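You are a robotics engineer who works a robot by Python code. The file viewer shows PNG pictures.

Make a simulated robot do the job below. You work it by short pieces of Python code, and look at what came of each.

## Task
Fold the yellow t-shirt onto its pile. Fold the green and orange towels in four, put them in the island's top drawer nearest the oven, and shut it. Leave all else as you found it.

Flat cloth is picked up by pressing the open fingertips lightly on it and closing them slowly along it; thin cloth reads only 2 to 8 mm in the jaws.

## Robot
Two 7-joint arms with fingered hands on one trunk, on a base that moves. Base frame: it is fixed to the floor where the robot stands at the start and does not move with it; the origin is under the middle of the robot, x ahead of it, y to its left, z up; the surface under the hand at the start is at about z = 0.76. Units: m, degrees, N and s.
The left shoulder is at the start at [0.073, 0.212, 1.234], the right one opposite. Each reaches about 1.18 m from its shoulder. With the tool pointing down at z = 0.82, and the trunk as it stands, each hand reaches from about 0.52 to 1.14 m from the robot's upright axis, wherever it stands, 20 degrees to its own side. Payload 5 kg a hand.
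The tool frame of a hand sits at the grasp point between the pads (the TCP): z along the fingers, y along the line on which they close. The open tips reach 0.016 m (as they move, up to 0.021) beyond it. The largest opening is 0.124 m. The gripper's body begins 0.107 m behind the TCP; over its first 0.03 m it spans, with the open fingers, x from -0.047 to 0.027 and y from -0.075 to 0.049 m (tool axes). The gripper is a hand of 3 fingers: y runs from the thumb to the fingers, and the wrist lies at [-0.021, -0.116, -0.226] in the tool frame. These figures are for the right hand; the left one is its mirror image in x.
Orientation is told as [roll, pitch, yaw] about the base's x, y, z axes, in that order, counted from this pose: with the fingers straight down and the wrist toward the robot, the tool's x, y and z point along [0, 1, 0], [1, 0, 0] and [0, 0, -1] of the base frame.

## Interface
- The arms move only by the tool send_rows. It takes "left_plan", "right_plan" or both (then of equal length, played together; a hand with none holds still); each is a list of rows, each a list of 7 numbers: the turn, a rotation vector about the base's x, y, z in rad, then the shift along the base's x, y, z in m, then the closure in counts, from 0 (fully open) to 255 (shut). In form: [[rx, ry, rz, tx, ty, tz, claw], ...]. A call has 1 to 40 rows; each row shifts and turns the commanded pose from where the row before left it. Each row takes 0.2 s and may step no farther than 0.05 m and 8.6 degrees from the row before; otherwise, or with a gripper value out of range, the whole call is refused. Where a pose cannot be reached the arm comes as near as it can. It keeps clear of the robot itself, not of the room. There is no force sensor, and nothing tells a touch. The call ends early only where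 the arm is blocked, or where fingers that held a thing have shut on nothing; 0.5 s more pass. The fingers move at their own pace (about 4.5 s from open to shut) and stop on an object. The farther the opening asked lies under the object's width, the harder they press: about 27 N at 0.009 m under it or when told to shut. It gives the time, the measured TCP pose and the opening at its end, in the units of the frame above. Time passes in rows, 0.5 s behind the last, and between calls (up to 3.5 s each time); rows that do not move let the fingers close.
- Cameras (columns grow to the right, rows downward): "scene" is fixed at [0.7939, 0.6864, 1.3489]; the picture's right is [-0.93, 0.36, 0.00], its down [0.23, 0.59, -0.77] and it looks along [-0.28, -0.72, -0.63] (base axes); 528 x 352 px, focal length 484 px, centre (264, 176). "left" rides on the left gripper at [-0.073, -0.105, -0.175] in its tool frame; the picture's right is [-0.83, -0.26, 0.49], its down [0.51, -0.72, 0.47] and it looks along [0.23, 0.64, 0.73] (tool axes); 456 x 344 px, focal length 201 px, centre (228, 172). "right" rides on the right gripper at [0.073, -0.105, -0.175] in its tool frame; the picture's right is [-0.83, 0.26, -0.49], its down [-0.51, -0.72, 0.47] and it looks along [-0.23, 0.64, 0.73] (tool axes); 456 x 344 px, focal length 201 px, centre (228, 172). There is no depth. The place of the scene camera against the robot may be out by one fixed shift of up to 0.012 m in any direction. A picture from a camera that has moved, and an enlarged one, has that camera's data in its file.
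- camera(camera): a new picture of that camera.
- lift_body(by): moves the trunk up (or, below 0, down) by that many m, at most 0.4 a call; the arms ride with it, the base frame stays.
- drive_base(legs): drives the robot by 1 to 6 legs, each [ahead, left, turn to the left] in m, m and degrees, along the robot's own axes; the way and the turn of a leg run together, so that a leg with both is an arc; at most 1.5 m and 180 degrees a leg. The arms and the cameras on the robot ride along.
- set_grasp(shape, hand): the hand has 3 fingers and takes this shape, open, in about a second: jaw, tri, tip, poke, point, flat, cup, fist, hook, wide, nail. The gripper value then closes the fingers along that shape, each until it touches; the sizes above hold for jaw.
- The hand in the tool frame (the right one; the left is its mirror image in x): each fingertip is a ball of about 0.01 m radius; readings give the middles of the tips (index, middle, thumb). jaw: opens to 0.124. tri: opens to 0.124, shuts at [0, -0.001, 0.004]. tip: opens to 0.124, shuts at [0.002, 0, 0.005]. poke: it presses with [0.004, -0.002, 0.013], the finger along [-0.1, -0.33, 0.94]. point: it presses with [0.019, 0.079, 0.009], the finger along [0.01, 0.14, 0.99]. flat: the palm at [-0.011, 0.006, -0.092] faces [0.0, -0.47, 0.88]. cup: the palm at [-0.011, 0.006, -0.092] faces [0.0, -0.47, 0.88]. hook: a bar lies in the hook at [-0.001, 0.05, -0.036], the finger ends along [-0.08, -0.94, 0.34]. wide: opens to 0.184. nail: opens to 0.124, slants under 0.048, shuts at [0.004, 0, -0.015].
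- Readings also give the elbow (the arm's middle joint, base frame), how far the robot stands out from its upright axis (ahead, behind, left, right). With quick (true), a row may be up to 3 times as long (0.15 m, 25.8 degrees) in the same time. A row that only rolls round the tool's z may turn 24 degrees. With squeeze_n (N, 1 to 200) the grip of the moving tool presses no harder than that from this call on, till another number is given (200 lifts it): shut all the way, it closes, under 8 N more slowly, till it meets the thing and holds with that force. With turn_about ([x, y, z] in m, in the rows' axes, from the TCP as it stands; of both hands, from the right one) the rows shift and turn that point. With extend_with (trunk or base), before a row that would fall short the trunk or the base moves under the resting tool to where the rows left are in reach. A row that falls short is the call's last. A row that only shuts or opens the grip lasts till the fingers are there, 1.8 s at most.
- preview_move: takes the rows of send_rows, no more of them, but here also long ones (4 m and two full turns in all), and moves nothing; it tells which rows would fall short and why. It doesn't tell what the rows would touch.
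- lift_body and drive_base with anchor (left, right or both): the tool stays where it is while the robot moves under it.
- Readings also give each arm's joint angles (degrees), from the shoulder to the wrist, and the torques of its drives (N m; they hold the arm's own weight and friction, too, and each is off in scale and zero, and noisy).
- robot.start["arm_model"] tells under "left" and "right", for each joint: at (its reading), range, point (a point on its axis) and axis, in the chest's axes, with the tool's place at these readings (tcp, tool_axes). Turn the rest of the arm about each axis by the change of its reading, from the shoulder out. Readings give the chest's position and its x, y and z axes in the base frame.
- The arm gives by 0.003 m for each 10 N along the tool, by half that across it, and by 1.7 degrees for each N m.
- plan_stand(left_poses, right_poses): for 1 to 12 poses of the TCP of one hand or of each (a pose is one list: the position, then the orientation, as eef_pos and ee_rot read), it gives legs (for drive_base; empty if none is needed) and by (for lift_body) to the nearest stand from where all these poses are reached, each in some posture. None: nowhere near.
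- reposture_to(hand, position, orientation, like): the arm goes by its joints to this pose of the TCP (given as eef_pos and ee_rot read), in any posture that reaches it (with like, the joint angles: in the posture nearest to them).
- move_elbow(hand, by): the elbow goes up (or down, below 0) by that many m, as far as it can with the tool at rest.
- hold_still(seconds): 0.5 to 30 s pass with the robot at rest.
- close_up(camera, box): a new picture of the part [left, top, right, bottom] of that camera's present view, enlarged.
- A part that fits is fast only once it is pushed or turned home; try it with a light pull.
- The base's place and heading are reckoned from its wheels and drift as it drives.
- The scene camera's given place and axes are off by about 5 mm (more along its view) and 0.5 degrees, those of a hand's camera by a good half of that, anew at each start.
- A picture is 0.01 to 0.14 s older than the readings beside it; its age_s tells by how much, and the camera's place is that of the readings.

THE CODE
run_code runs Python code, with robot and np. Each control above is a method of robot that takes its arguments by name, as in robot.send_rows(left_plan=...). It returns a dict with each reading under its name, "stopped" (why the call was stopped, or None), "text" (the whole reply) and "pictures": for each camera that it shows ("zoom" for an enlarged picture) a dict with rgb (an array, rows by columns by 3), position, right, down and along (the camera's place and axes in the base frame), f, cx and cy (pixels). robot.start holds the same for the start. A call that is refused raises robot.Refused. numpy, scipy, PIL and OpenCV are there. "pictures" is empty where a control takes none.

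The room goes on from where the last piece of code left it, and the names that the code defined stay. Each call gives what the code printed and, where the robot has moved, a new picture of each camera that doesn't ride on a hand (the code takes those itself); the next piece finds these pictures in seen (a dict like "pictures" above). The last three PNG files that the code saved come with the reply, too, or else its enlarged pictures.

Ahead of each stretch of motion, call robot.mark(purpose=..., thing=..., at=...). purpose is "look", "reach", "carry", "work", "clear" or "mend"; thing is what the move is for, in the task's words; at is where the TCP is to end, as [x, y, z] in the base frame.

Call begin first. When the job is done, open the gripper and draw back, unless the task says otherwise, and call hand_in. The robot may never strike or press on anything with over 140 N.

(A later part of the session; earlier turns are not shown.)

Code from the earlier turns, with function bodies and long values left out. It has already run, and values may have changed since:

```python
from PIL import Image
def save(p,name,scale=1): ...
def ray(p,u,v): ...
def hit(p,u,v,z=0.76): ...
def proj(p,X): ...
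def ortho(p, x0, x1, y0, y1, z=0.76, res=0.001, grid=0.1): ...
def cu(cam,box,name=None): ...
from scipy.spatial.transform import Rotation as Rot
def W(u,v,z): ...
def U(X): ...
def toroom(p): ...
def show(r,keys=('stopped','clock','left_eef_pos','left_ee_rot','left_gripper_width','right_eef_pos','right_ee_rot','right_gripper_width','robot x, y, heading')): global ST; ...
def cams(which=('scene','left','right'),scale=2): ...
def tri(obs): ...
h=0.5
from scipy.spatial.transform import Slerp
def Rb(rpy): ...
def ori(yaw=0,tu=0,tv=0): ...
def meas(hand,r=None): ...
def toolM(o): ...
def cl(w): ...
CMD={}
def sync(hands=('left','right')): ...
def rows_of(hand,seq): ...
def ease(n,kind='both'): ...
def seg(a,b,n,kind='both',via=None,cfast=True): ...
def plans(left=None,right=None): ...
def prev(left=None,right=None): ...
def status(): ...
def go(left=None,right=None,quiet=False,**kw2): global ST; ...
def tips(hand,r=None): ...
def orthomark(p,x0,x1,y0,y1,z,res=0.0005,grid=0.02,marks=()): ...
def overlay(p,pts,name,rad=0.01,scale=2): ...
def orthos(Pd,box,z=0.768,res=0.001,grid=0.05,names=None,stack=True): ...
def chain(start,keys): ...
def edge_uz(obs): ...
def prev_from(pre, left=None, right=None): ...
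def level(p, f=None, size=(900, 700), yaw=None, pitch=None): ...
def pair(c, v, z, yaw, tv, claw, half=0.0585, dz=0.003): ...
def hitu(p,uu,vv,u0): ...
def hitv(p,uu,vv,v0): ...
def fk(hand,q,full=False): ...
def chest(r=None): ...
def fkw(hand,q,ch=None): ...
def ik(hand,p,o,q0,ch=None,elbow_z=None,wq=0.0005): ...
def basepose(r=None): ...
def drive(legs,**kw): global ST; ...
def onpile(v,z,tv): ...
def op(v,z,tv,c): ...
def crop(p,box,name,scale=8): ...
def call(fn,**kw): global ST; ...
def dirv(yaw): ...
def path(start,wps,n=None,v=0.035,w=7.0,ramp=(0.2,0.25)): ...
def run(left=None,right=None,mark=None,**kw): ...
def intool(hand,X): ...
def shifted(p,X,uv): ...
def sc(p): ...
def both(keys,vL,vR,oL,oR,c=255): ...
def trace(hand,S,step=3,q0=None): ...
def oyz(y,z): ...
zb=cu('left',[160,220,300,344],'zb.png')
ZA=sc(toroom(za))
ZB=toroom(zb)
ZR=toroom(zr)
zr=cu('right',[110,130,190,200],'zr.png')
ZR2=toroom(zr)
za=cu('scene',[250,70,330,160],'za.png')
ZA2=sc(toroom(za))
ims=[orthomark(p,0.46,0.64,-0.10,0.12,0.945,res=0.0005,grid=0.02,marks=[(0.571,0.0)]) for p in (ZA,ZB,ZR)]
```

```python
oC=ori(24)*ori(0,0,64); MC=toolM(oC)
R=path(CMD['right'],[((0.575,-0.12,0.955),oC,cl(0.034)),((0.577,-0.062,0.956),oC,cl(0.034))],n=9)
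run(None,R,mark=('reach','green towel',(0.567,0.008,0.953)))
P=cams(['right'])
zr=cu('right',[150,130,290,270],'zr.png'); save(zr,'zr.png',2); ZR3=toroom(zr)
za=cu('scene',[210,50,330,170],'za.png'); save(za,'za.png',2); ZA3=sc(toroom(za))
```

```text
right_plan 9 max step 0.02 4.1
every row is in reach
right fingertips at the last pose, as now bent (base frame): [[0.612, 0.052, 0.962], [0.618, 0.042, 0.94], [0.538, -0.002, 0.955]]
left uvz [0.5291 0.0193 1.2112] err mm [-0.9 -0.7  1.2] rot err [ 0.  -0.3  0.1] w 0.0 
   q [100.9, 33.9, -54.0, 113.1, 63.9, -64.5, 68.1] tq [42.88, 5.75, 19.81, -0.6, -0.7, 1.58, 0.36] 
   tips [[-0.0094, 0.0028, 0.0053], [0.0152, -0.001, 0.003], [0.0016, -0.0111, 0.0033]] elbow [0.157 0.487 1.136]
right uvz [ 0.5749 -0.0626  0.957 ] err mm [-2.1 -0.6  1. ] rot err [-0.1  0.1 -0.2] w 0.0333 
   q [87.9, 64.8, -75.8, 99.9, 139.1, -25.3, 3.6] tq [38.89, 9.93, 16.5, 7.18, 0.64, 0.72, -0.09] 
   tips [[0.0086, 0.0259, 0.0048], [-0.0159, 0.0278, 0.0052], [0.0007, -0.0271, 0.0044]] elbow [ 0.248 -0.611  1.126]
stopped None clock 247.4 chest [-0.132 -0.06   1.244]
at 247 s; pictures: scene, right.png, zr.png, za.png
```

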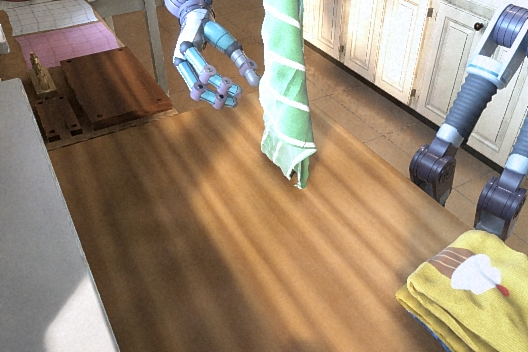

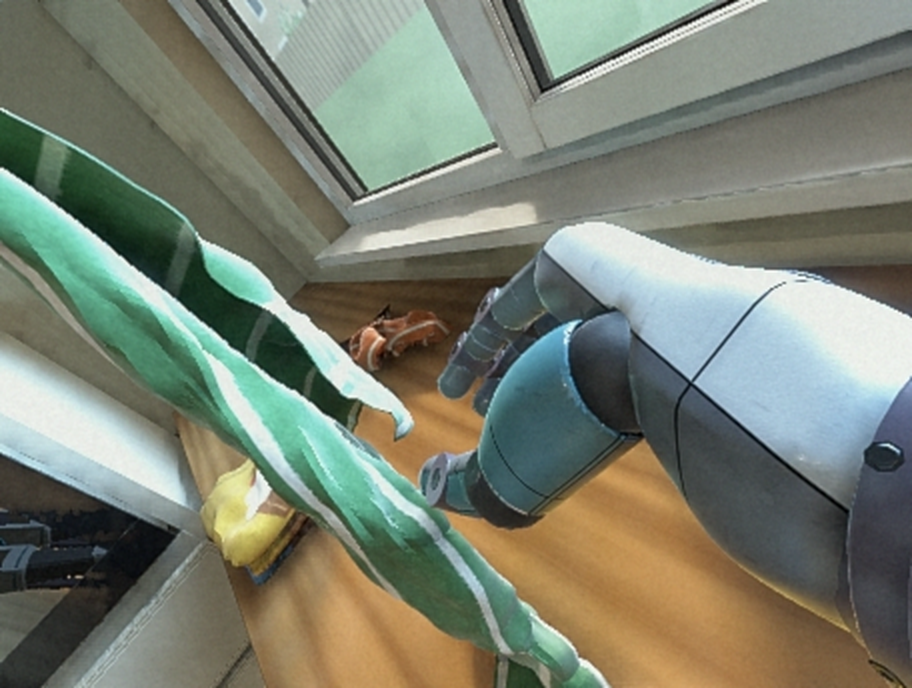

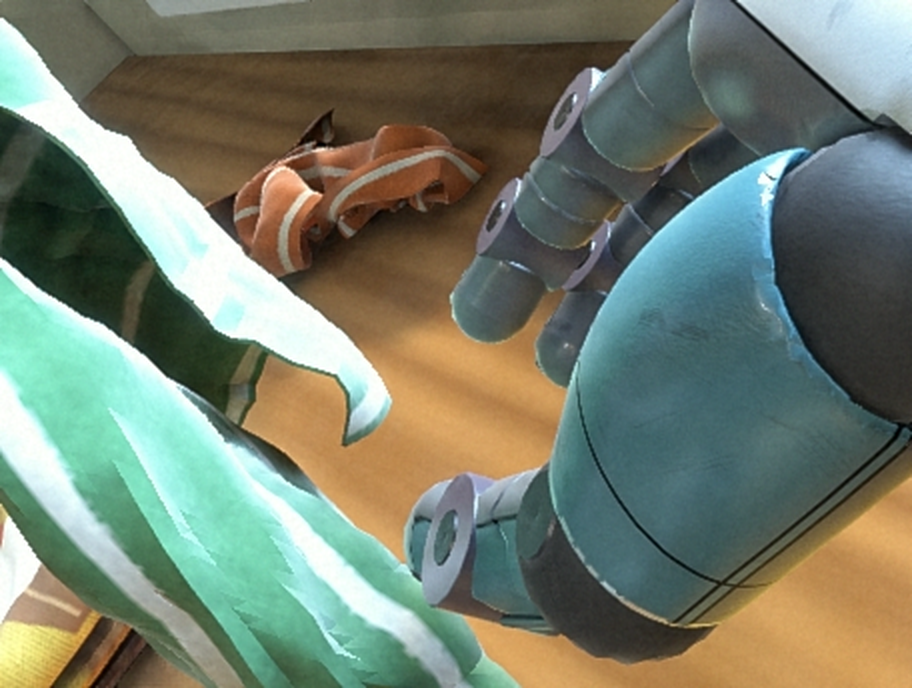

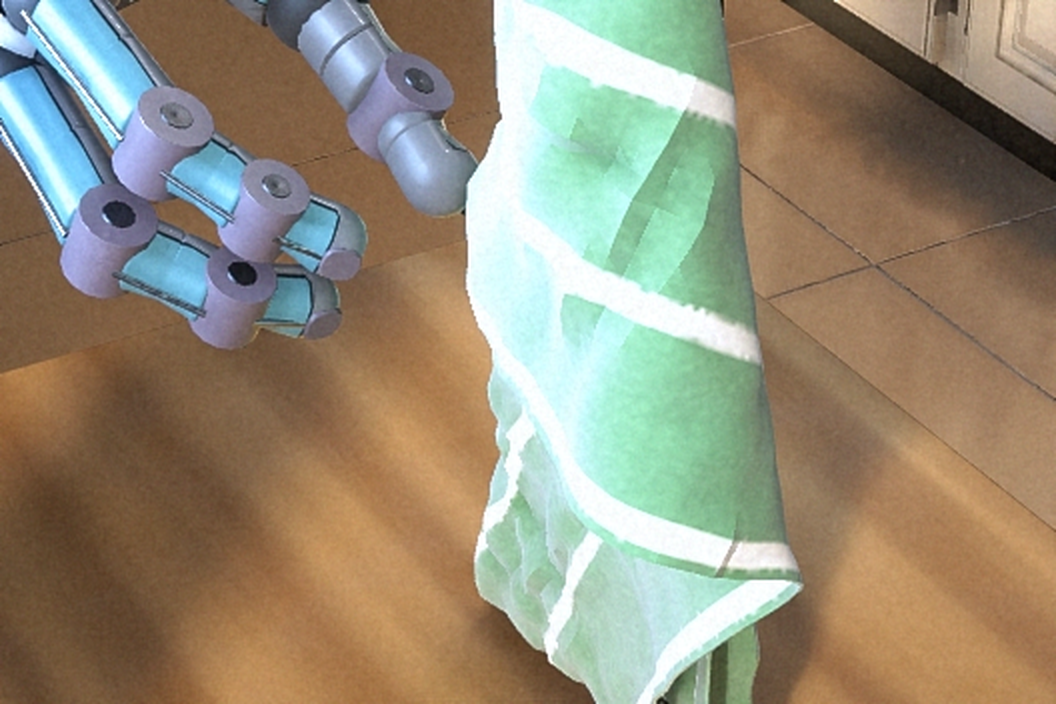

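```python
print('tip',tri([(ZR2,462*h,553*h),(ZR3,345*h,445*h)]))
print('bend',tri([(ZR2,438*h,455*h),(ZR3,335*h,376*h)]))
print('outer',tri([(ZR2,520*h,515*h),(ZR3,390*h,405*h),(ZA3,475*h,305*h)]))
print('s6',tri([(ZR2,205*h,350*h),(ZR3,220*h,335*h)]))
print([t.round(3) for t in tips('right')])
```

```text
tip (array([ 0.55407316, -0.013619  ,  0.95030064]), [[0.3, 0.1], [-0.2, -0.0]])
bend (array([ 0.56547841, -0.0092424 ,  0.96253237]), [[0.8, 0.1], [-0.5, -0.1]])
outer (array([ 0.56800336, -0.01782389,  0.94840947]), [[6.2, -8.4], [1.1, 1.5], [6.3, -0.0]])
s6 (array([ 0.55199608, -0.01318873,  1.00043962]), [[15.9, 2.8], [-10.1, -1.9]])
[array([ 0.595, -0.045,  0.963]), array([ 0.601, -0.054,  0.94 ]), array([ 0.548, -0.07 ,  0.956])]
at 247 s; pictures: none, as the robot has not moved
```

```python
R=chain(CMD['right'],[((0.570,0.006,0.961),oC,cl(0.034),6,'both',(0.569,-0.035,0.961)),((0.570,0.002,0.961),oC,255.,5,'lin')])
R+=[R[-1]]
run(None,R,mark=('reach','green towel',(0.570,0.002,0.961)))
zr=cu('right',[150,130,290,270],'zr.png'); save(zr,'zr.png',2)
za=cu('scene',[210,50,330,170],'za.png'); save(za,'za.png',2)
```

```text
right_plan 12 max step 0.015 0.0
every row is in reach
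right fingertips at the last pose, as now bent (base frame): [[0.58, 0.104, 0.967], [0.586, 0.095, 0.945], [0.537, 0.071, 0.96]]
left uvz [0.5292 0.0194 1.2111] err mm [-0.8 -0.6  1.1] rot err [ 0.  -0.3  0.1] w 0.0 
   q [100.9, 33.9, -54.0, 113.1, 63.8, -64.5, 68.1] tq [43.27, 5.76, 19.71, -0.44, -0.71, 1.58, 0.37] 
   tips [[-0.0094, 0.0028, 0.0053], [0.0152, -0.001, 0.003], [0.0016, -0.0111, 0.0033]] elbow [0.156 0.486 1.137]
right uvz [0.5679 0.001  0.9617] err mm [-2.1 -1.   0.7] rot err [-0.1 -0.  -0.3] w 0.0 
   q [94.7, 60.4, -83.7, 101.5, 133.7, -18.9, 11.4] tq [40.72, 6.71, 16.21, 5.99, 0.72, 0.8, -0.25] 
   tips [[0.0085, 0.0059, 0.0049], [-0.0162, -0.0023, 0.0024], [0.0004, -0.0066, 0.0033]] elbow [ 0.281 -0.582  1.135]
stopped None clock 251.9 chest [-0.132 -0.06   1.244]
at 252 s; pictures: scene, zr.png, za.png
```

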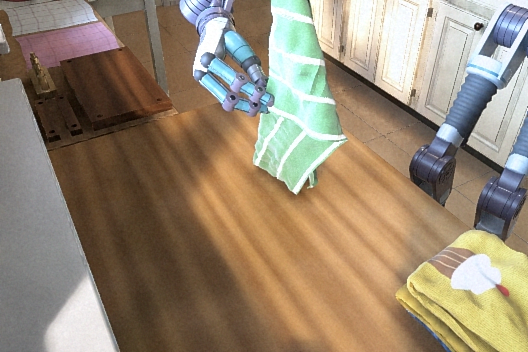

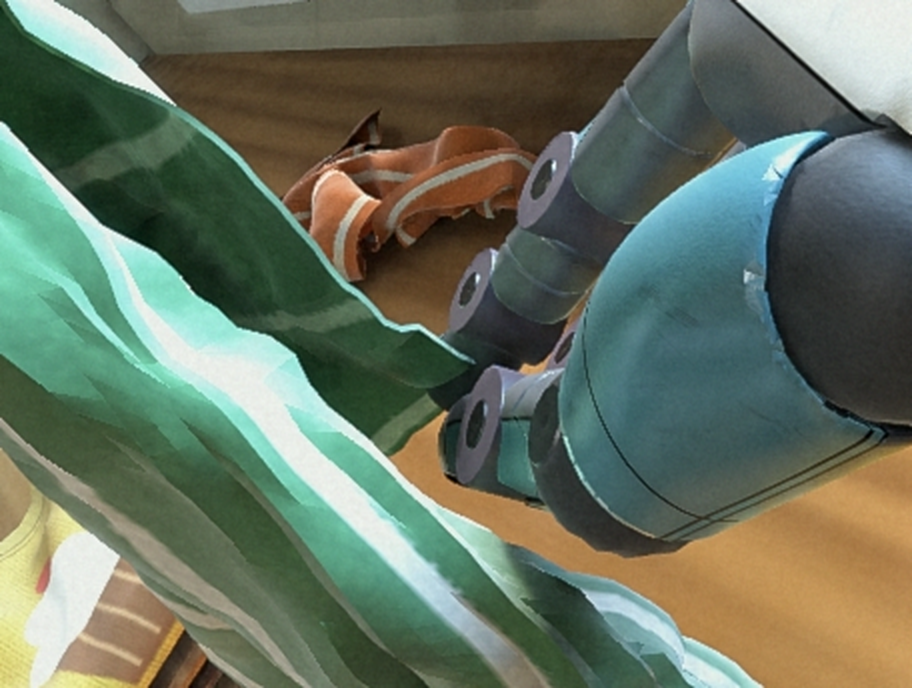

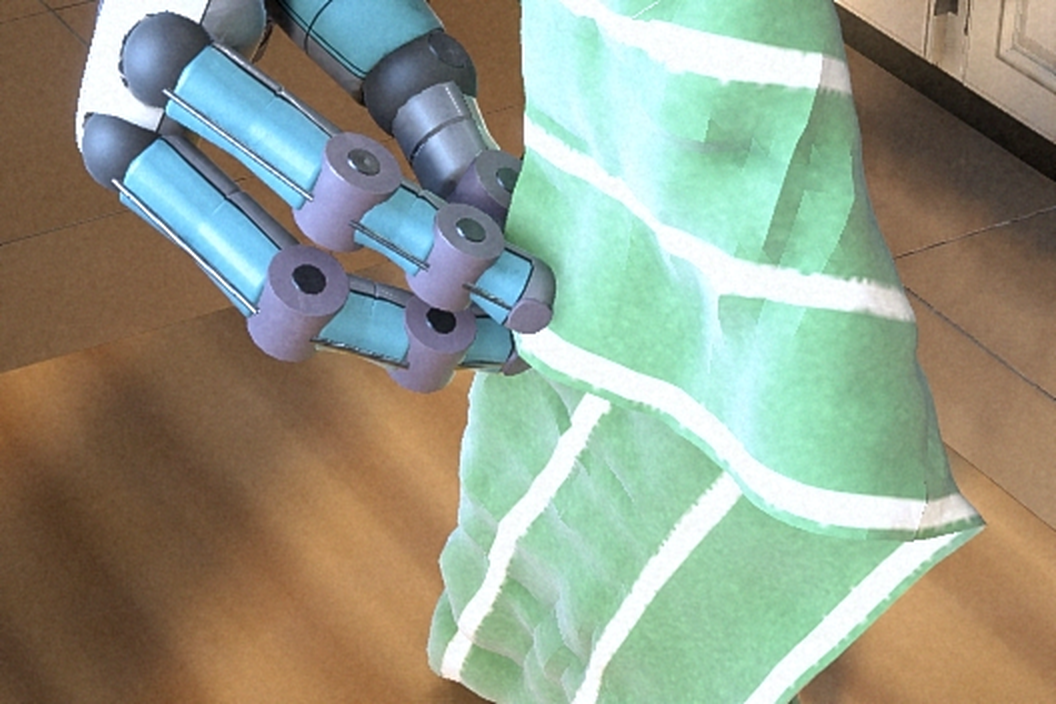

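```python
oLs=ori(0,5,0)*ori(0,0,-22); oRs=ori(0,5,0)*ori(0,0,22)
N=20
pl0=CMD['left'][0]; pr0=CMD['right'][0]; pl1=np.array([0.63,0.0,1.205]); pr1=np.array([0.63,-0.258,1.205])
L=seg(CMD['left'],(pl1,oLs,255.),N,'both')
d0=pr0-pl0; d1=pr1-pl1; sl=Slerp([0,1],Rot.concatenate([CMD['right'][1],oRs])); R=[]
for i,t in enumerate(ease(N,'both')):
    t=min(t,1); d=d0*(1-t)+d1*t+np.array([0.05,0,0])*np.sin(np.pi*t); d*=( (np.linalg.norm(d0)*(1-t)+np.linalg.norm(d1)*t)-0.012*np.sin(np.pi*t))/np.linalg.norm(d)
    R.append((L[i][0]+d,sl(t),255.))
q=trace('left',L,10); q=trace('right',R,5)
run(L,R,mark=('work','green towel',(0.63,-0.129,1.205)))
robot.hold_still(seconds=1.0)
P=cams(['scene','left','right'])
```

```text
0 [0.533 0.019 1.21 ] q [101.  34. -54. 112.  64. -65.  68.] err 0.0 0.0 elbow [0.16 0.48 1.14] wrist [0.39 0.17 1.35]
10 [0.587 0.009 1.207] q [107.  27. -59. 102.  64. -71.  63.] err 0.0 0.0 elbow [0.2  0.44 1.18] wrist [0.45 0.14 1.38]
19 [0.63  0.    1.205] q [112.  21. -62.  93.  63. -74.  59.] err 0.0 0.0 elbow [0.23 0.41 1.21] wrist [0.5 0.1 1.4]
0 [ 0.576 -0.005  0.963] q [ 96.  61. -84. 101. 133. -20.  12.] err 0.0 0.0 elbow [ 0.28 -0.58  1.14] wrist [ 0.55 -0.24  1.05]
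5 [ 0.63  -0.075  0.993] q [109.  65. -94.  99. 120. -23.  25.] err 0.0 0.0 elbow [ 0.27 -0.6   1.2 ] wrist [ 0.58 -0.29  1.11]
10 [ 0.668 -0.179  1.075] q [124.  71. -99. 100. 101. -35.  43.] err 0.0 0.0 elbow [ 0.24 -0.64  1.25] wrist [ 0.58 -0.36  1.23]
15 [ 0.646 -0.244  1.167] q [135.  76. -97. 106.  85. -52.  55.] err 0.0 0.0 elbow [ 0.2  -0.66  1.28] wrist [ 0.53 -0.38  1.35]
19 [ 0.63  -0.258  1.205] q [140.  76. -96. 110.  80. -61.  59.] err 0.0 0.0 elbow [ 0.19 -0.66  1.29] wrist [ 0.5  -0.36  1.4 ]
left_plan 20 max step 0.007 1.1
right_plan 20 max step 0.029 3.2
every row is in reach
left fingertips at the last pose, as now bent (base frame): [[0.627, 0.081, 1.205], [0.62, 0.103, 1.198], [0.612, 0.088, 1.201]]
right fingertips at the last pose, as now bent (base frame): [[0.664, -0.155, 1.205], [0.66, -0.18, 1.196], [0.653, -0.166, 1.202]]
left uvz [ 6.2860e-01 -1.2000e-03  1.2056e+00] err mm [-1.4 -1.2  0.6] rot err [ 0.   0.1 -0. ] w 0.0 
   q [111.3, 21.2, -61.5, 92.9, 62.8, -75.0, 58.5] tq [49.52, 4.53, 20.09, -0.2, -0.84, 1.34, 0.42] 
   tips [[-0.0094, 0.0028, 0.0053], [0.0152, -0.001, 0.003], [0.0016, -0.0111, 0.0033]] elbow [0.235 0.404 1.203]
right uvz [ 0.6291 -0.26    1.2056] err mm [-0.9 -2.   0.6] rot err [ 0.1 -0.3 -0.3] w 0.0 
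   q [140.7, 76.4, -96.7, 110.0, 79.5, -60.6, 59.5] tq [32.3, -10.89, 16.46, -3.76, -0.68, 1.23, -0.06] 
   tips [[0.0086, 0.0066, 0.0059], [-0.0162, -0.0023, 0.0024], [-0.0005, -0.0055, 0.0029]] elbow [ 0.189 -0.666  1.289]
stopped None clock 256.4 chest [-0.132 -0.061  1.244]
at 259 s; pictures: scene, scene.png, left.png, right.png
```

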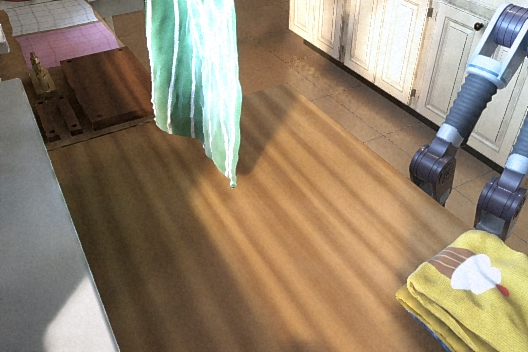

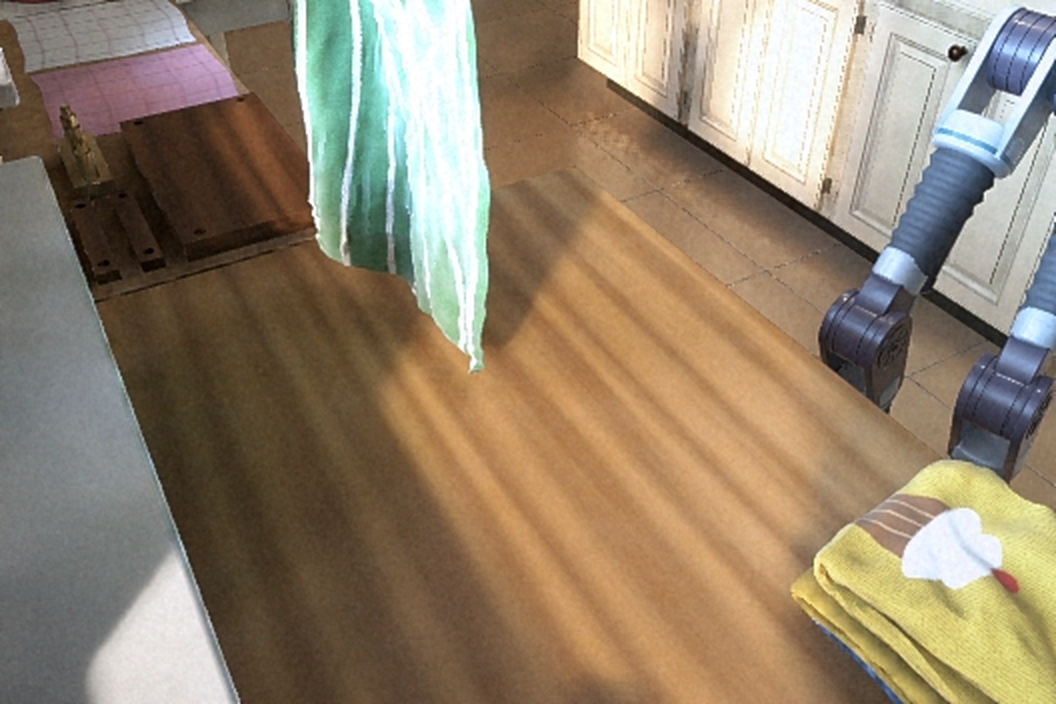

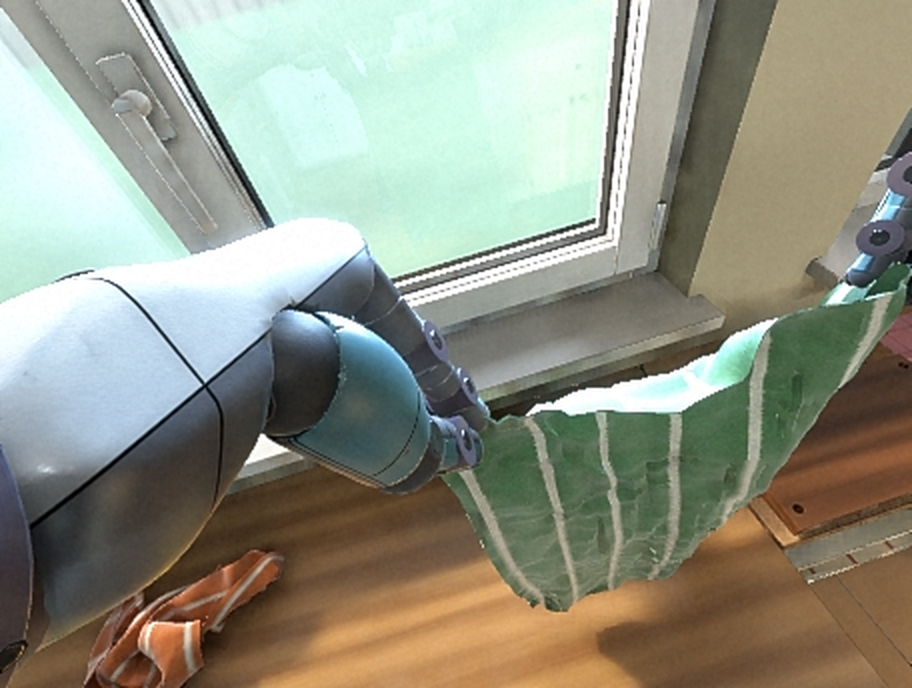

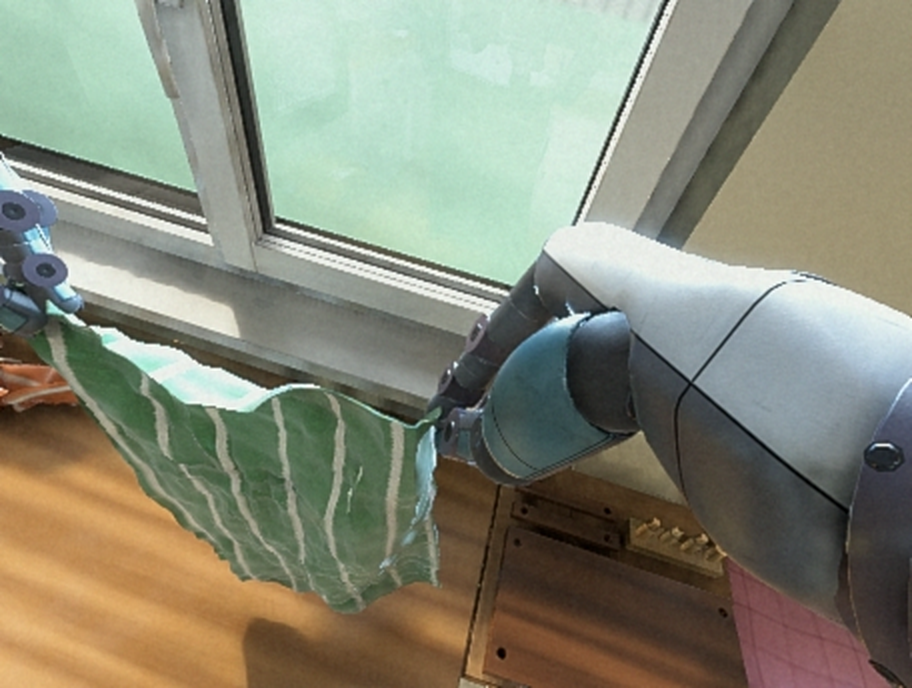

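```python
S=sc(toroom(P['scene'])); Lc=toroom(P['left']); Rc=toroom(P['right'])
zb=cu('left',[200,110,456,320],'zb.png'); save(zb,'zb.png',2); ZB=toroom(zb)
zr=cu('right',[0,130,250,320],'zr.png'); save(zr,'zr.png',2); ZR=toroom(zr)
za=cu('scene',[130,80,270,200],'za.png'); save(za,'za.png',2); ZA=sc(toroom(za))
for a,b in [((530,418),(145,375)),((601,413),(210,407)),((675,414),(276,398)),((767,333),(330,392)),((888,297),(398,427))]:
    print(tri([(Lc,a[0]*h,a[1]*h),(Rc,b[0]*h,b[1]*h)]))
```

```text
(array([ 0.64053331, -0.05042062,  1.15477274]), [[3.0, 7.1], [3.0, -7.0]])
(array([ 0.63583104, -0.09741582,  1.14520924]), [[2.6, 5.4], [2.4, -5.5]])
(array([ 0.63337443, -0.13952252,  1.15309354]), [[-2.7, -6.8], [-3.4, 6.4]])
(array([ 0.62937422, -0.18585593,  1.20011879]), [[-0.2, -0.3], [-0.1, 0.3]])
(array([ 0.61180032, -0.23113803,  1.22022531]), [[1.1, 1.8], [0.7, -2.1]])
at 259 s; pictures: zb.png, zr.png, za.png
```

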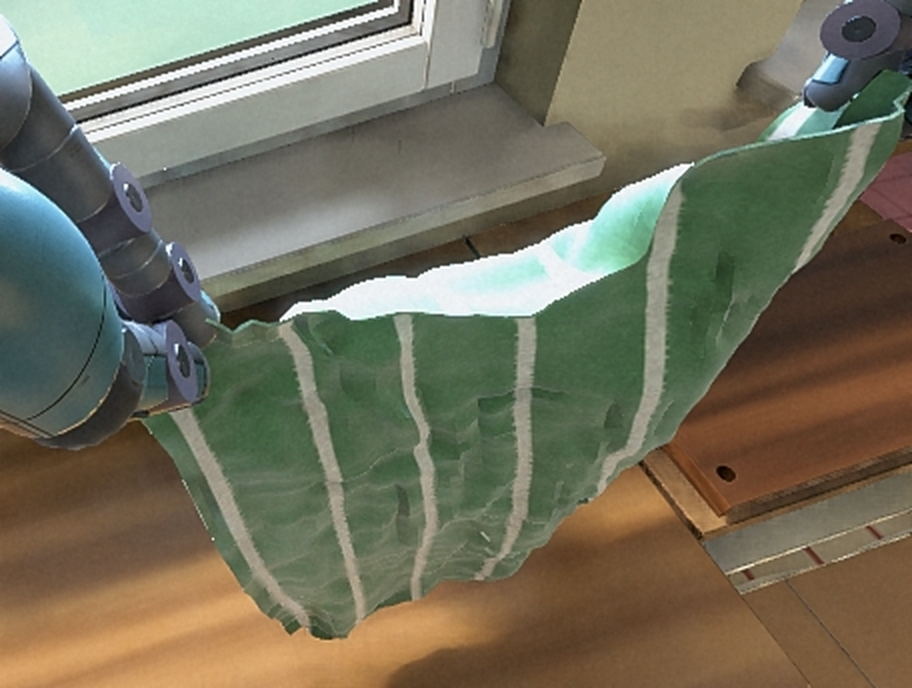

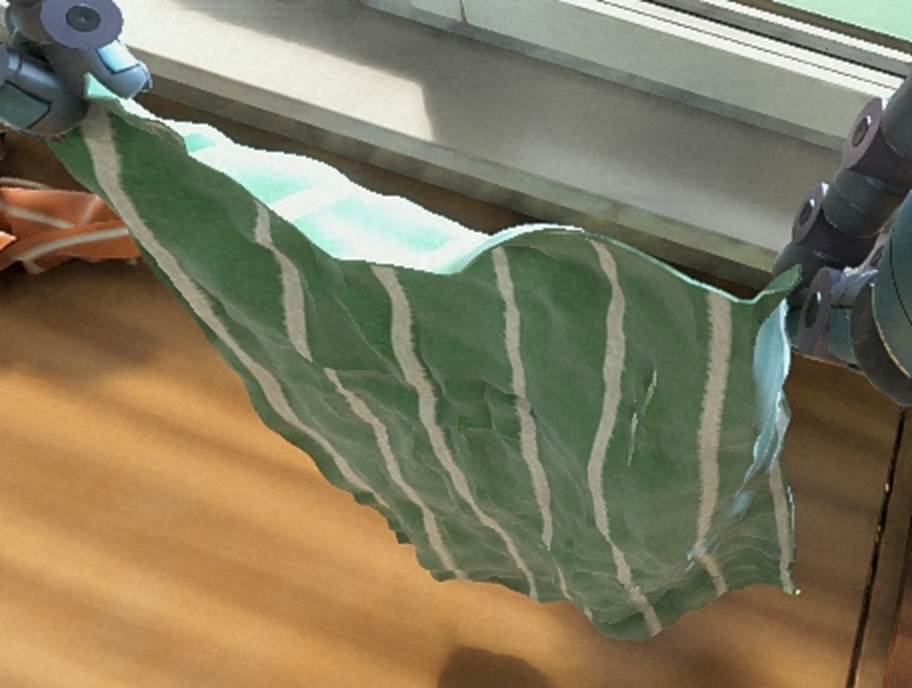

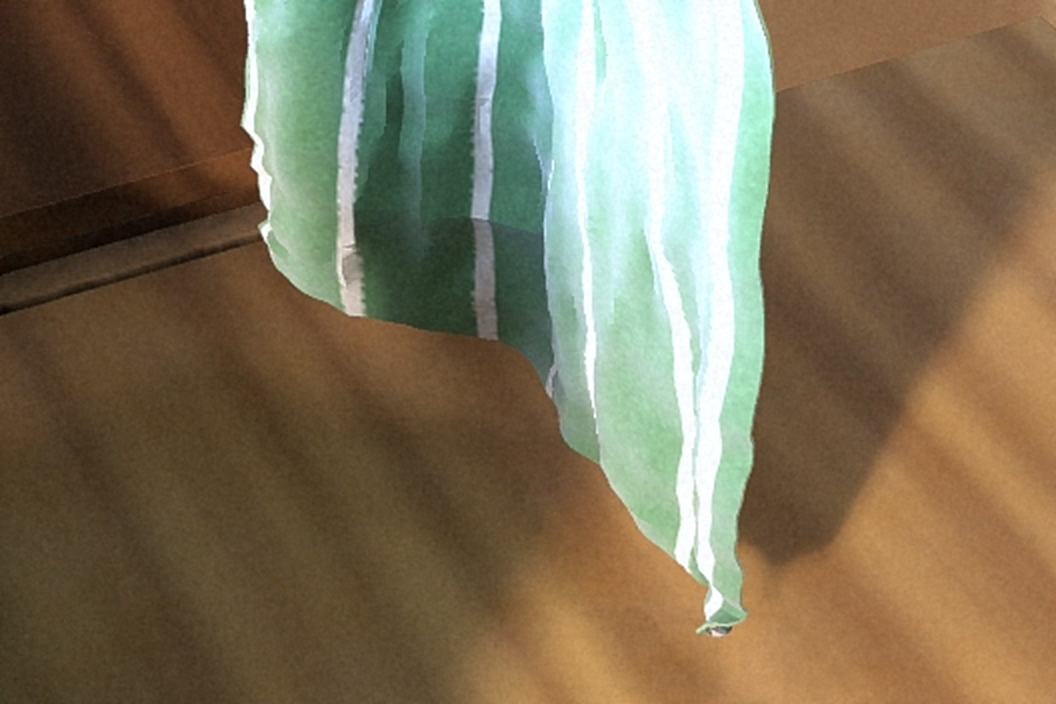

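```python
VL,VR=0.004,-0.266
def both(wps,n,ramp=(0.2,0.25),vl=None,vr=None,tl=-17,tr=0):
    vl=VL if vl is None else vl; vr=VR if vr is None else vr
    L=path(CMD['left'],[((u,vl,z),ori(0,tu,0)*ori(0,0,tl),255.) for u,z,tu in wps],n=n,ramp=ramp,w=100)
    R=path(CMD['right'],[((u,vr,z-0.003),ori(0,tu,0)*ori(0,0,tr),255.) for u,z,tu in wps],n=n,ramp=ramp,w=100)
    return L,R
L,R=both([(0.625,1.185,5),(0.57,1.135,8),(0.47,1.045,10),(0.375,0.975,10)],20,ramp=(0.35,0.25))
q=trace('left',L,10); q=trace('right',R,10)
print(np.round([np.linalg.norm(a[0]-b[0]) for a,b in zip(L,R)],3))
run(L,R,mark=('work','green towel',(0.375,-0.131,0.975)))
P=cams(['left','right','scene'])
S=sc(toroom(P['scene'])); zs=cu('scene',[140,60,360,240],'zs.png'); ZS=sc(toroom(zs)); save(zs,'zs.png',2)
Image.fromarray(ortho(ZS,0.30,0.70,-0.36,0.10,z=0.763,res=0.0006,grid=0.05)).save('o.png')
```

```text
0 [0.629 0.002 1.198] q [111.  21. -62.  93.  62. -75.  58.] err 0.0 0.0 elbow [0.23 0.4  1.2 ] wrist [0.5  0.1  1.39]
10 [0.501 0.004 1.071] q [100.  32. -68. 120.  46. -76.  72.] err 0.0 0.0 elbow [0.17 0.47 1.12] wrist [0.35 0.09 1.26]
19 [0.375 0.004 0.975] q [ 90.  39. -73. 137.  32. -78.  81.] err 0.0 0.0 elbow [0.1  0.5  1.06] wrist [0.22 0.09 1.16]
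0 [ 0.629 -0.261  1.199] q [141.  75. -97. 110.  77. -65.  59.] err 0.0 0.0 elbow [ 0.2  -0.66  1.3 ] wrist [ 0.5  -0.34  1.4 ]
10 [ 0.502 -0.266  1.07 ] q [ 137.   81. -105.  136.   51.  -76.   74.] err 0.0 0.0 elbow [ 0.16 -0.69  1.26] wrist [ 0.35 -0.29  1.27]
19 [ 0.375 -0.266  0.972] q [ 136.   87. -118.  144.   41.  -72.   81.] err 0.0455 5.7 elbow [ 0.12 -0.7   1.24] wrist [ 0.29 -0.3   1.18]
[0.262 0.268 0.27  0.27  0.27  0.27  0.27  0.27  0.27  0.27  0.27  0.27
 0.27  0.27  0.27  0.27  0.27  0.27  0.27  0.27 ]
left_plan 20 max step 0.023 2.2
right_plan 20 max step 0.023 8.3
right hand would fall short: row 15, 16, 17, 18, 19, 20 (row 15: joint 4 at its end (1 is at the shoulder); short by 0.021 m and 0.0 degrees; the last pose is in reach with the trunk moved by 0.1 m; with extend_with the robot looks for a place from which the rows are in reach)
left fingertips at the last pose, as now bent (base frame): [[0.374, 0.048, 0.974], [0.368, 0.071, 0.969], [0.359, 0.056, 0.97]]
right fingertips at the last pose, as now bent (base frame): [[0.415, -0.201, 0.968], [0.409, -0.227, 0.969], [0.404, -0.211, 0.969]]
NOT RUN
at 259 s; pictures: scene, scene.png, zs.png, o.png
```

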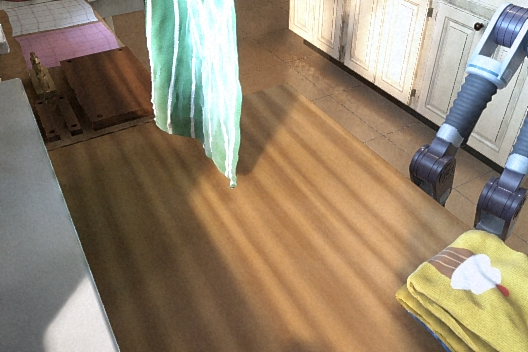

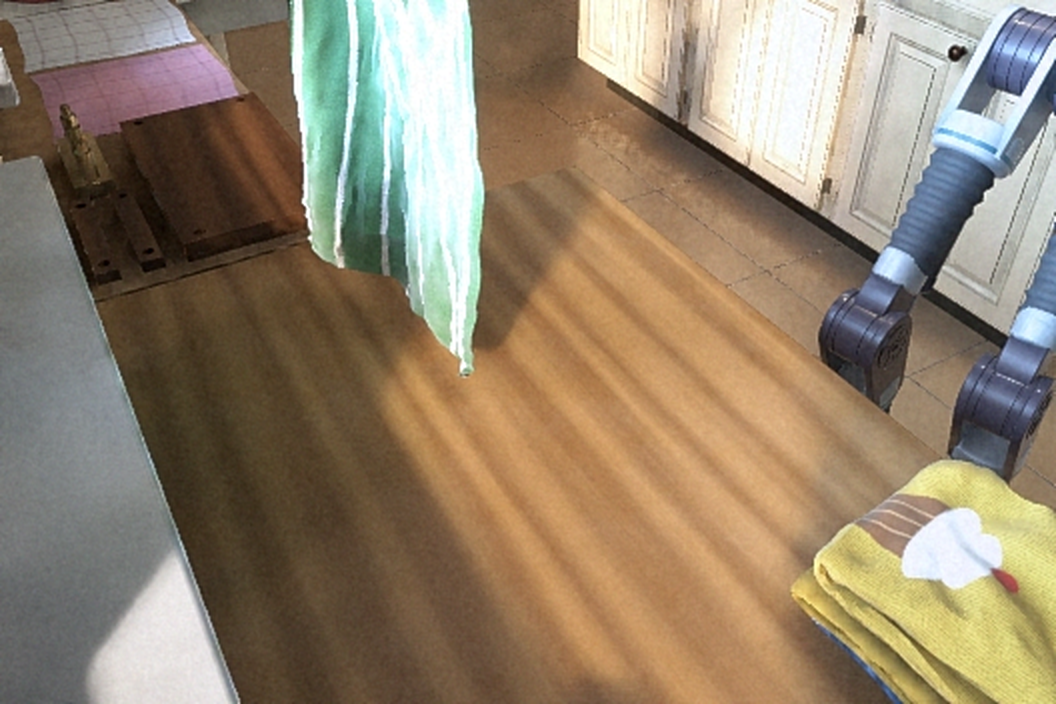

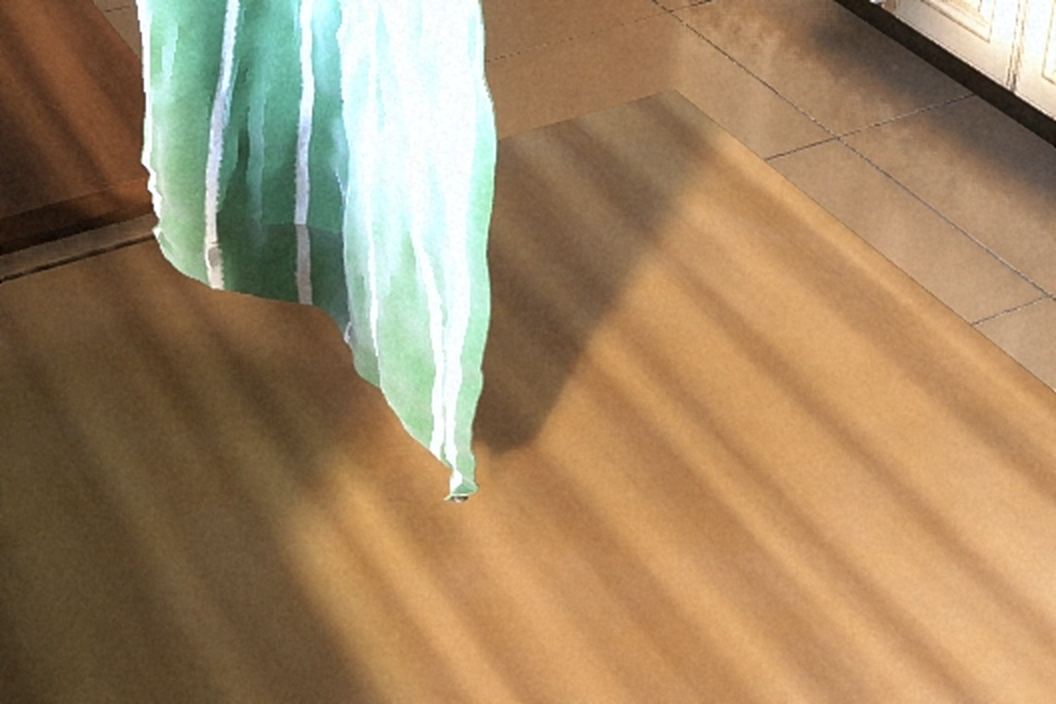

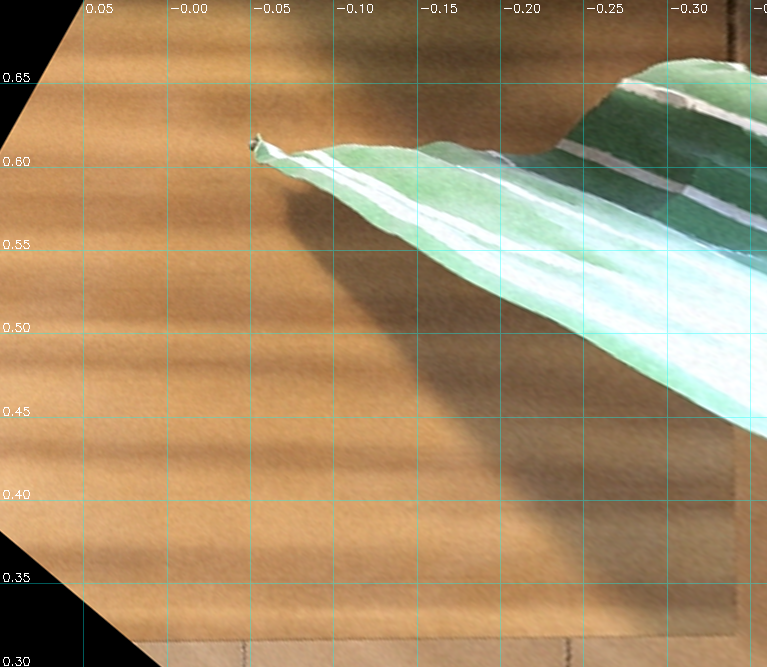

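```python
L,R=both([(0.668,1.195,4),(0.665,1.168,2),(0.615,1.125,-2),(0.52,1.04,-10),(0.435,0.975,-16)],24,ramp=(0.3,0.22))
q=trace('left',L,12); q=trace('right',R,12)
ok=run(L,R,mark=('work','green towel',(0.435,-0.131,0.975)))
if ok:
    P=cams(['left','right','scene'])
    zs=cu('scene',[120,60,340,240],'zs.png'); ZS=sc(toroom(zs)); save(zs,'zs.png',2)
    Image.fromarray(ortho(ZS,0.36,0.76,-0.36,0.10,z=0.763,res=0.0006,grid=0.05)).save('o.png')
```

```text
0 [6.360e-01 1.000e-03 1.205e+00] q [112.  21. -62.  92.  63. -75.  58.] err 0.0 0.0 elbow [0.24 0.4  1.2 ] wrist [0.5 0.1 1.4]
12 [0.568 0.004 1.083] q [106.  24. -67.  99.  64. -80.  62.] err 0.0 0.0 elbow [0.22 0.42 1.16] wrist [0.47 0.09 1.3 ]
23 [0.435 0.004 0.975] q [ 97.  31. -70. 115.  64. -83.  71.] err 0.0 0.0 elbow [0.17 0.46 1.1 ] wrist [0.38 0.09 1.21]
0 [ 0.636 -0.259  1.205] q [141.  75. -97. 109.  79. -62.  59.] err 0.0 0.0 elbow [ 0.2  -0.66  1.29] wrist [ 0.5  -0.36  1.4 ]
12 [ 0.569 -0.266  1.08 ] q [ 139.   72. -104.  117.   71.  -77.   61.] err 0.0 0.0 elbow [ 0.22 -0.65  1.29] wrist [ 0.48 -0.29  1.32]
23 [ 0.435 -0.266  0.972] q [ 133.   79. -109.  131.   70.  -77.   70.] err 0.0 0.0 elbow [ 0.18 -0.68  1.26] wrist [ 0.39 -0.29  1.22]
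left_plan 24 max step 0.019 1.7
right_plan 24 max step 0.019 6.7
every row is in reach
left fingertips at the last pose, as now bent (base frame): [[0.433, 0.056, 0.973], [0.424, 0.079, 0.969], [0.418, 0.064, 0.975]]
right fingertips at the last pose, as now bent (base frame): [[0.471, -0.193, 0.965], [0.467, -0.218, 0.97], [0.462, -0.203, 0.971]]
left uvz [0.434  0.0032 0.9762] err mm [-1.  -0.8  1.2] rot err [ 0.1 -0.  -0.3] w 0.0 
   q [97.7, 30.9, -70.5, 115.2, 64.5, -83.1, 71.4] tq [42.2, 4.11, 19.97, 0.97, -0.48, 0.62, 0.28] 
   tips [[-0.0094, 0.0028, 0.0053], [0.0152, -0.001, 0.003], [0.0008, -0.0095, 0.0044]] elbow [0.167 0.463 1.102]
right uvz [ 0.4331 -0.2674  0.9726] err mm [-1.9 -1.4  0.6] rot err [-0.2  0.   0.1] w 0.0 
   q [132.5, 79.3, -108.4, 131.3, 70.0, -77.7, 69.3] tq [26.65, -6.51, 13.4, -0.66, -0.88, 0.54, -0.12] 
   tips [[0.0086, 0.0081, 0.006], [-0.0162, -0.0023, 0.0024], [-0.0004, -0.0043, 0.0011]] elbow [ 0.175 -0.677  1.256]
stopped None clock 263.8 chest [-0.132 -0.06   1.245]
at 264 s; pictures: scene, scene.png, zs.png, o.png
```

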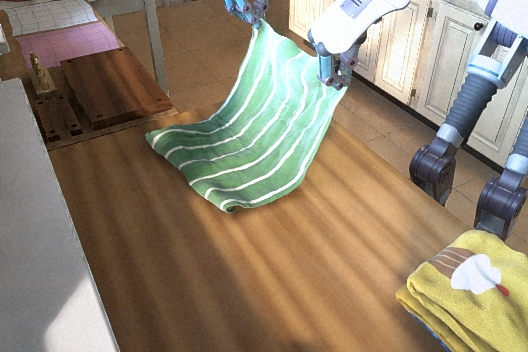

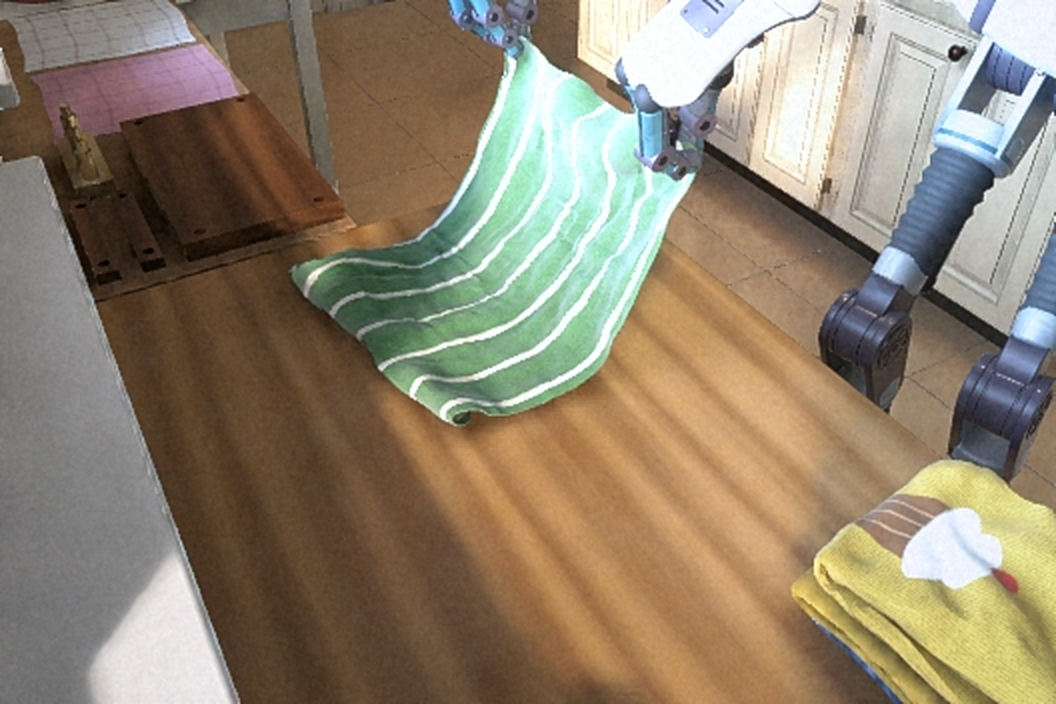

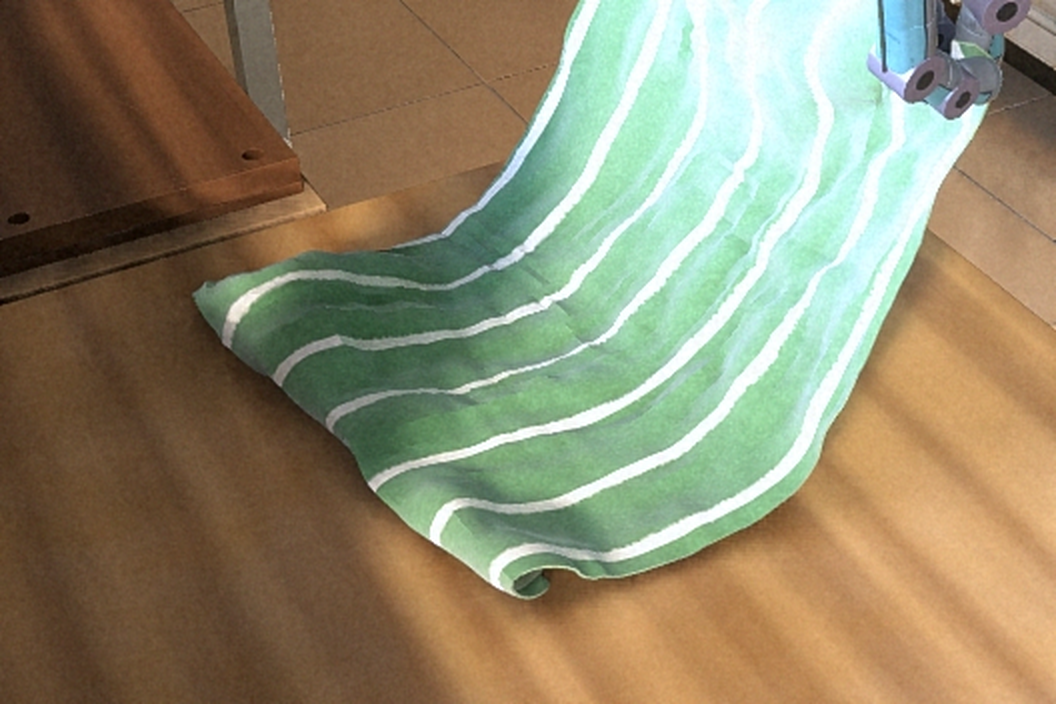

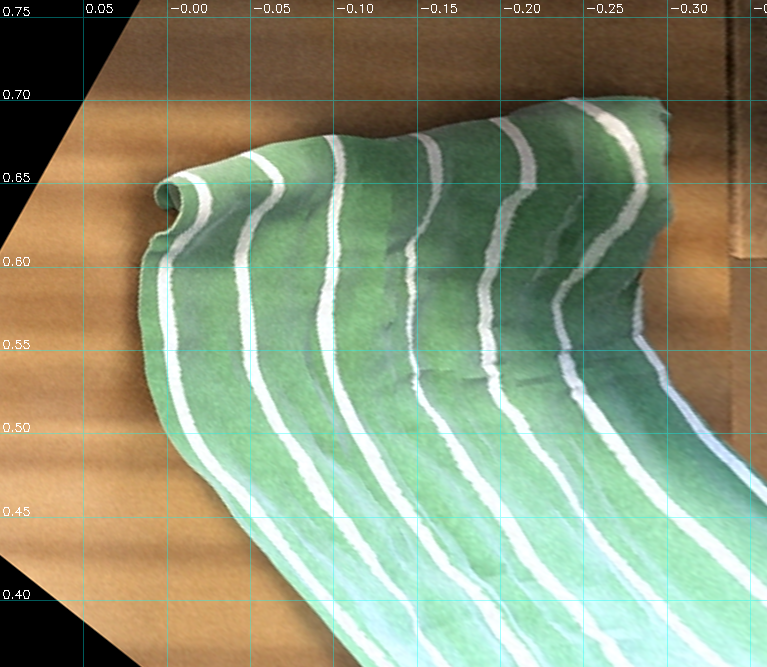

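```python
L,R=both([(0.395,0.985,-22),(0.358,0.985,-30)],9,ramp=(0.3,0.3))
q=trace('left',L,12); q=trace('right',R,12)
ok=run(L,R,mark=('work','green towel',(0.358,-0.131,0.985)))
if ok:
    P=cams(['left','right'])
    zs=cu('scene',[130,60,350,240],'zs.png'); ZS=sc(toroom(zs)); save(zs,'zs.png',2)
    Image.fromarray(ortho(ZS,0.33,0.73,-0.36,0.10,z=0.763,res=0.0006,grid=0.05)).save('o.png')
```

```text
0 [0.431 0.004 0.977] q [ 98.  31. -70. 115.  65. -83.  72.] err 0.0 0.0 elbow [0.17 0.46 1.1 ] wrist [0.38 0.09 1.21]
8 [0.358 0.004 0.985] q [ 98.  32. -69. 118.  78. -91.  76.] err 0.0 0.0 elbow [0.16 0.47 1.11] wrist [0.36 0.09 1.22]
0 [ 0.431 -0.266  0.974] q [ 133.   79. -108.  131.   71.  -78.   69.] err 0.0 0.0 elbow [ 0.18 -0.68  1.26] wrist [ 0.38 -0.29  1.22]
8 [ 0.358 -0.266  0.982] q [ 134.   80. -108.  133.   84.  -84.   68.] err 0.0 0.0 elbow [ 0.17 -0.68  1.26] wrist [ 0.37 -0.29  1.24]
left_plan 9 max step 0.011 2.5
right_plan 9 max step 0.011 2.5
every row is in reach
left fingertips at the last pose, as now bent (base frame): [[0.356, 0.045, 0.983], [0.347, 0.067, 0.98], [0.342, 0.053, 0.987]]
right fingertips at the last pose, as now bent (base frame): [[0.394, -0.204, 0.973], [0.39, -0.23, 0.981], [0.387, -0.214, 0.983]]
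left uvz [0.3571 0.0032 0.9856] err mm [-0.9 -0.8  0.6] rot err [0.4 0.  0.1] w 0.0 
   q [98.3, 31.5, -69.5, 118.2, 77.6, -91.2, 76.6] tq [41.13, 4.19, 19.45, 0.43, -0.08, 0.41, 0.24] 
   tips [[-0.0094, 0.0028, 0.0053], [0.0152, -0.001, 0.003], [0.0008, -0.0095, 0.0044]] elbow [0.166 0.467 1.107]
right uvz [ 0.3563 -0.2675  0.9826] err mm [-1.7 -1.5  0.6] rot err [-0.  -0.4  0. ] w 0.0 
   q [134.7, 80.7, -108.2, 133.7, 84.2, -84.3, 68.1] tq [25.99, -7.76, 13.57, -0.43, -0.31, 0.45, -0.04] 
   tips [[0.0086, 0.0081, 0.006], [-0.0162, -0.0007, 0.0033], [-0.0004, -0.0031, 0.0015]] elbow [ 0.165 -0.683  1.257]
stopped None clock 266.3 chest [-0.132 -0.06   1.244]
at 266 s; pictures: scene, right.png, zs.png, o.png
```

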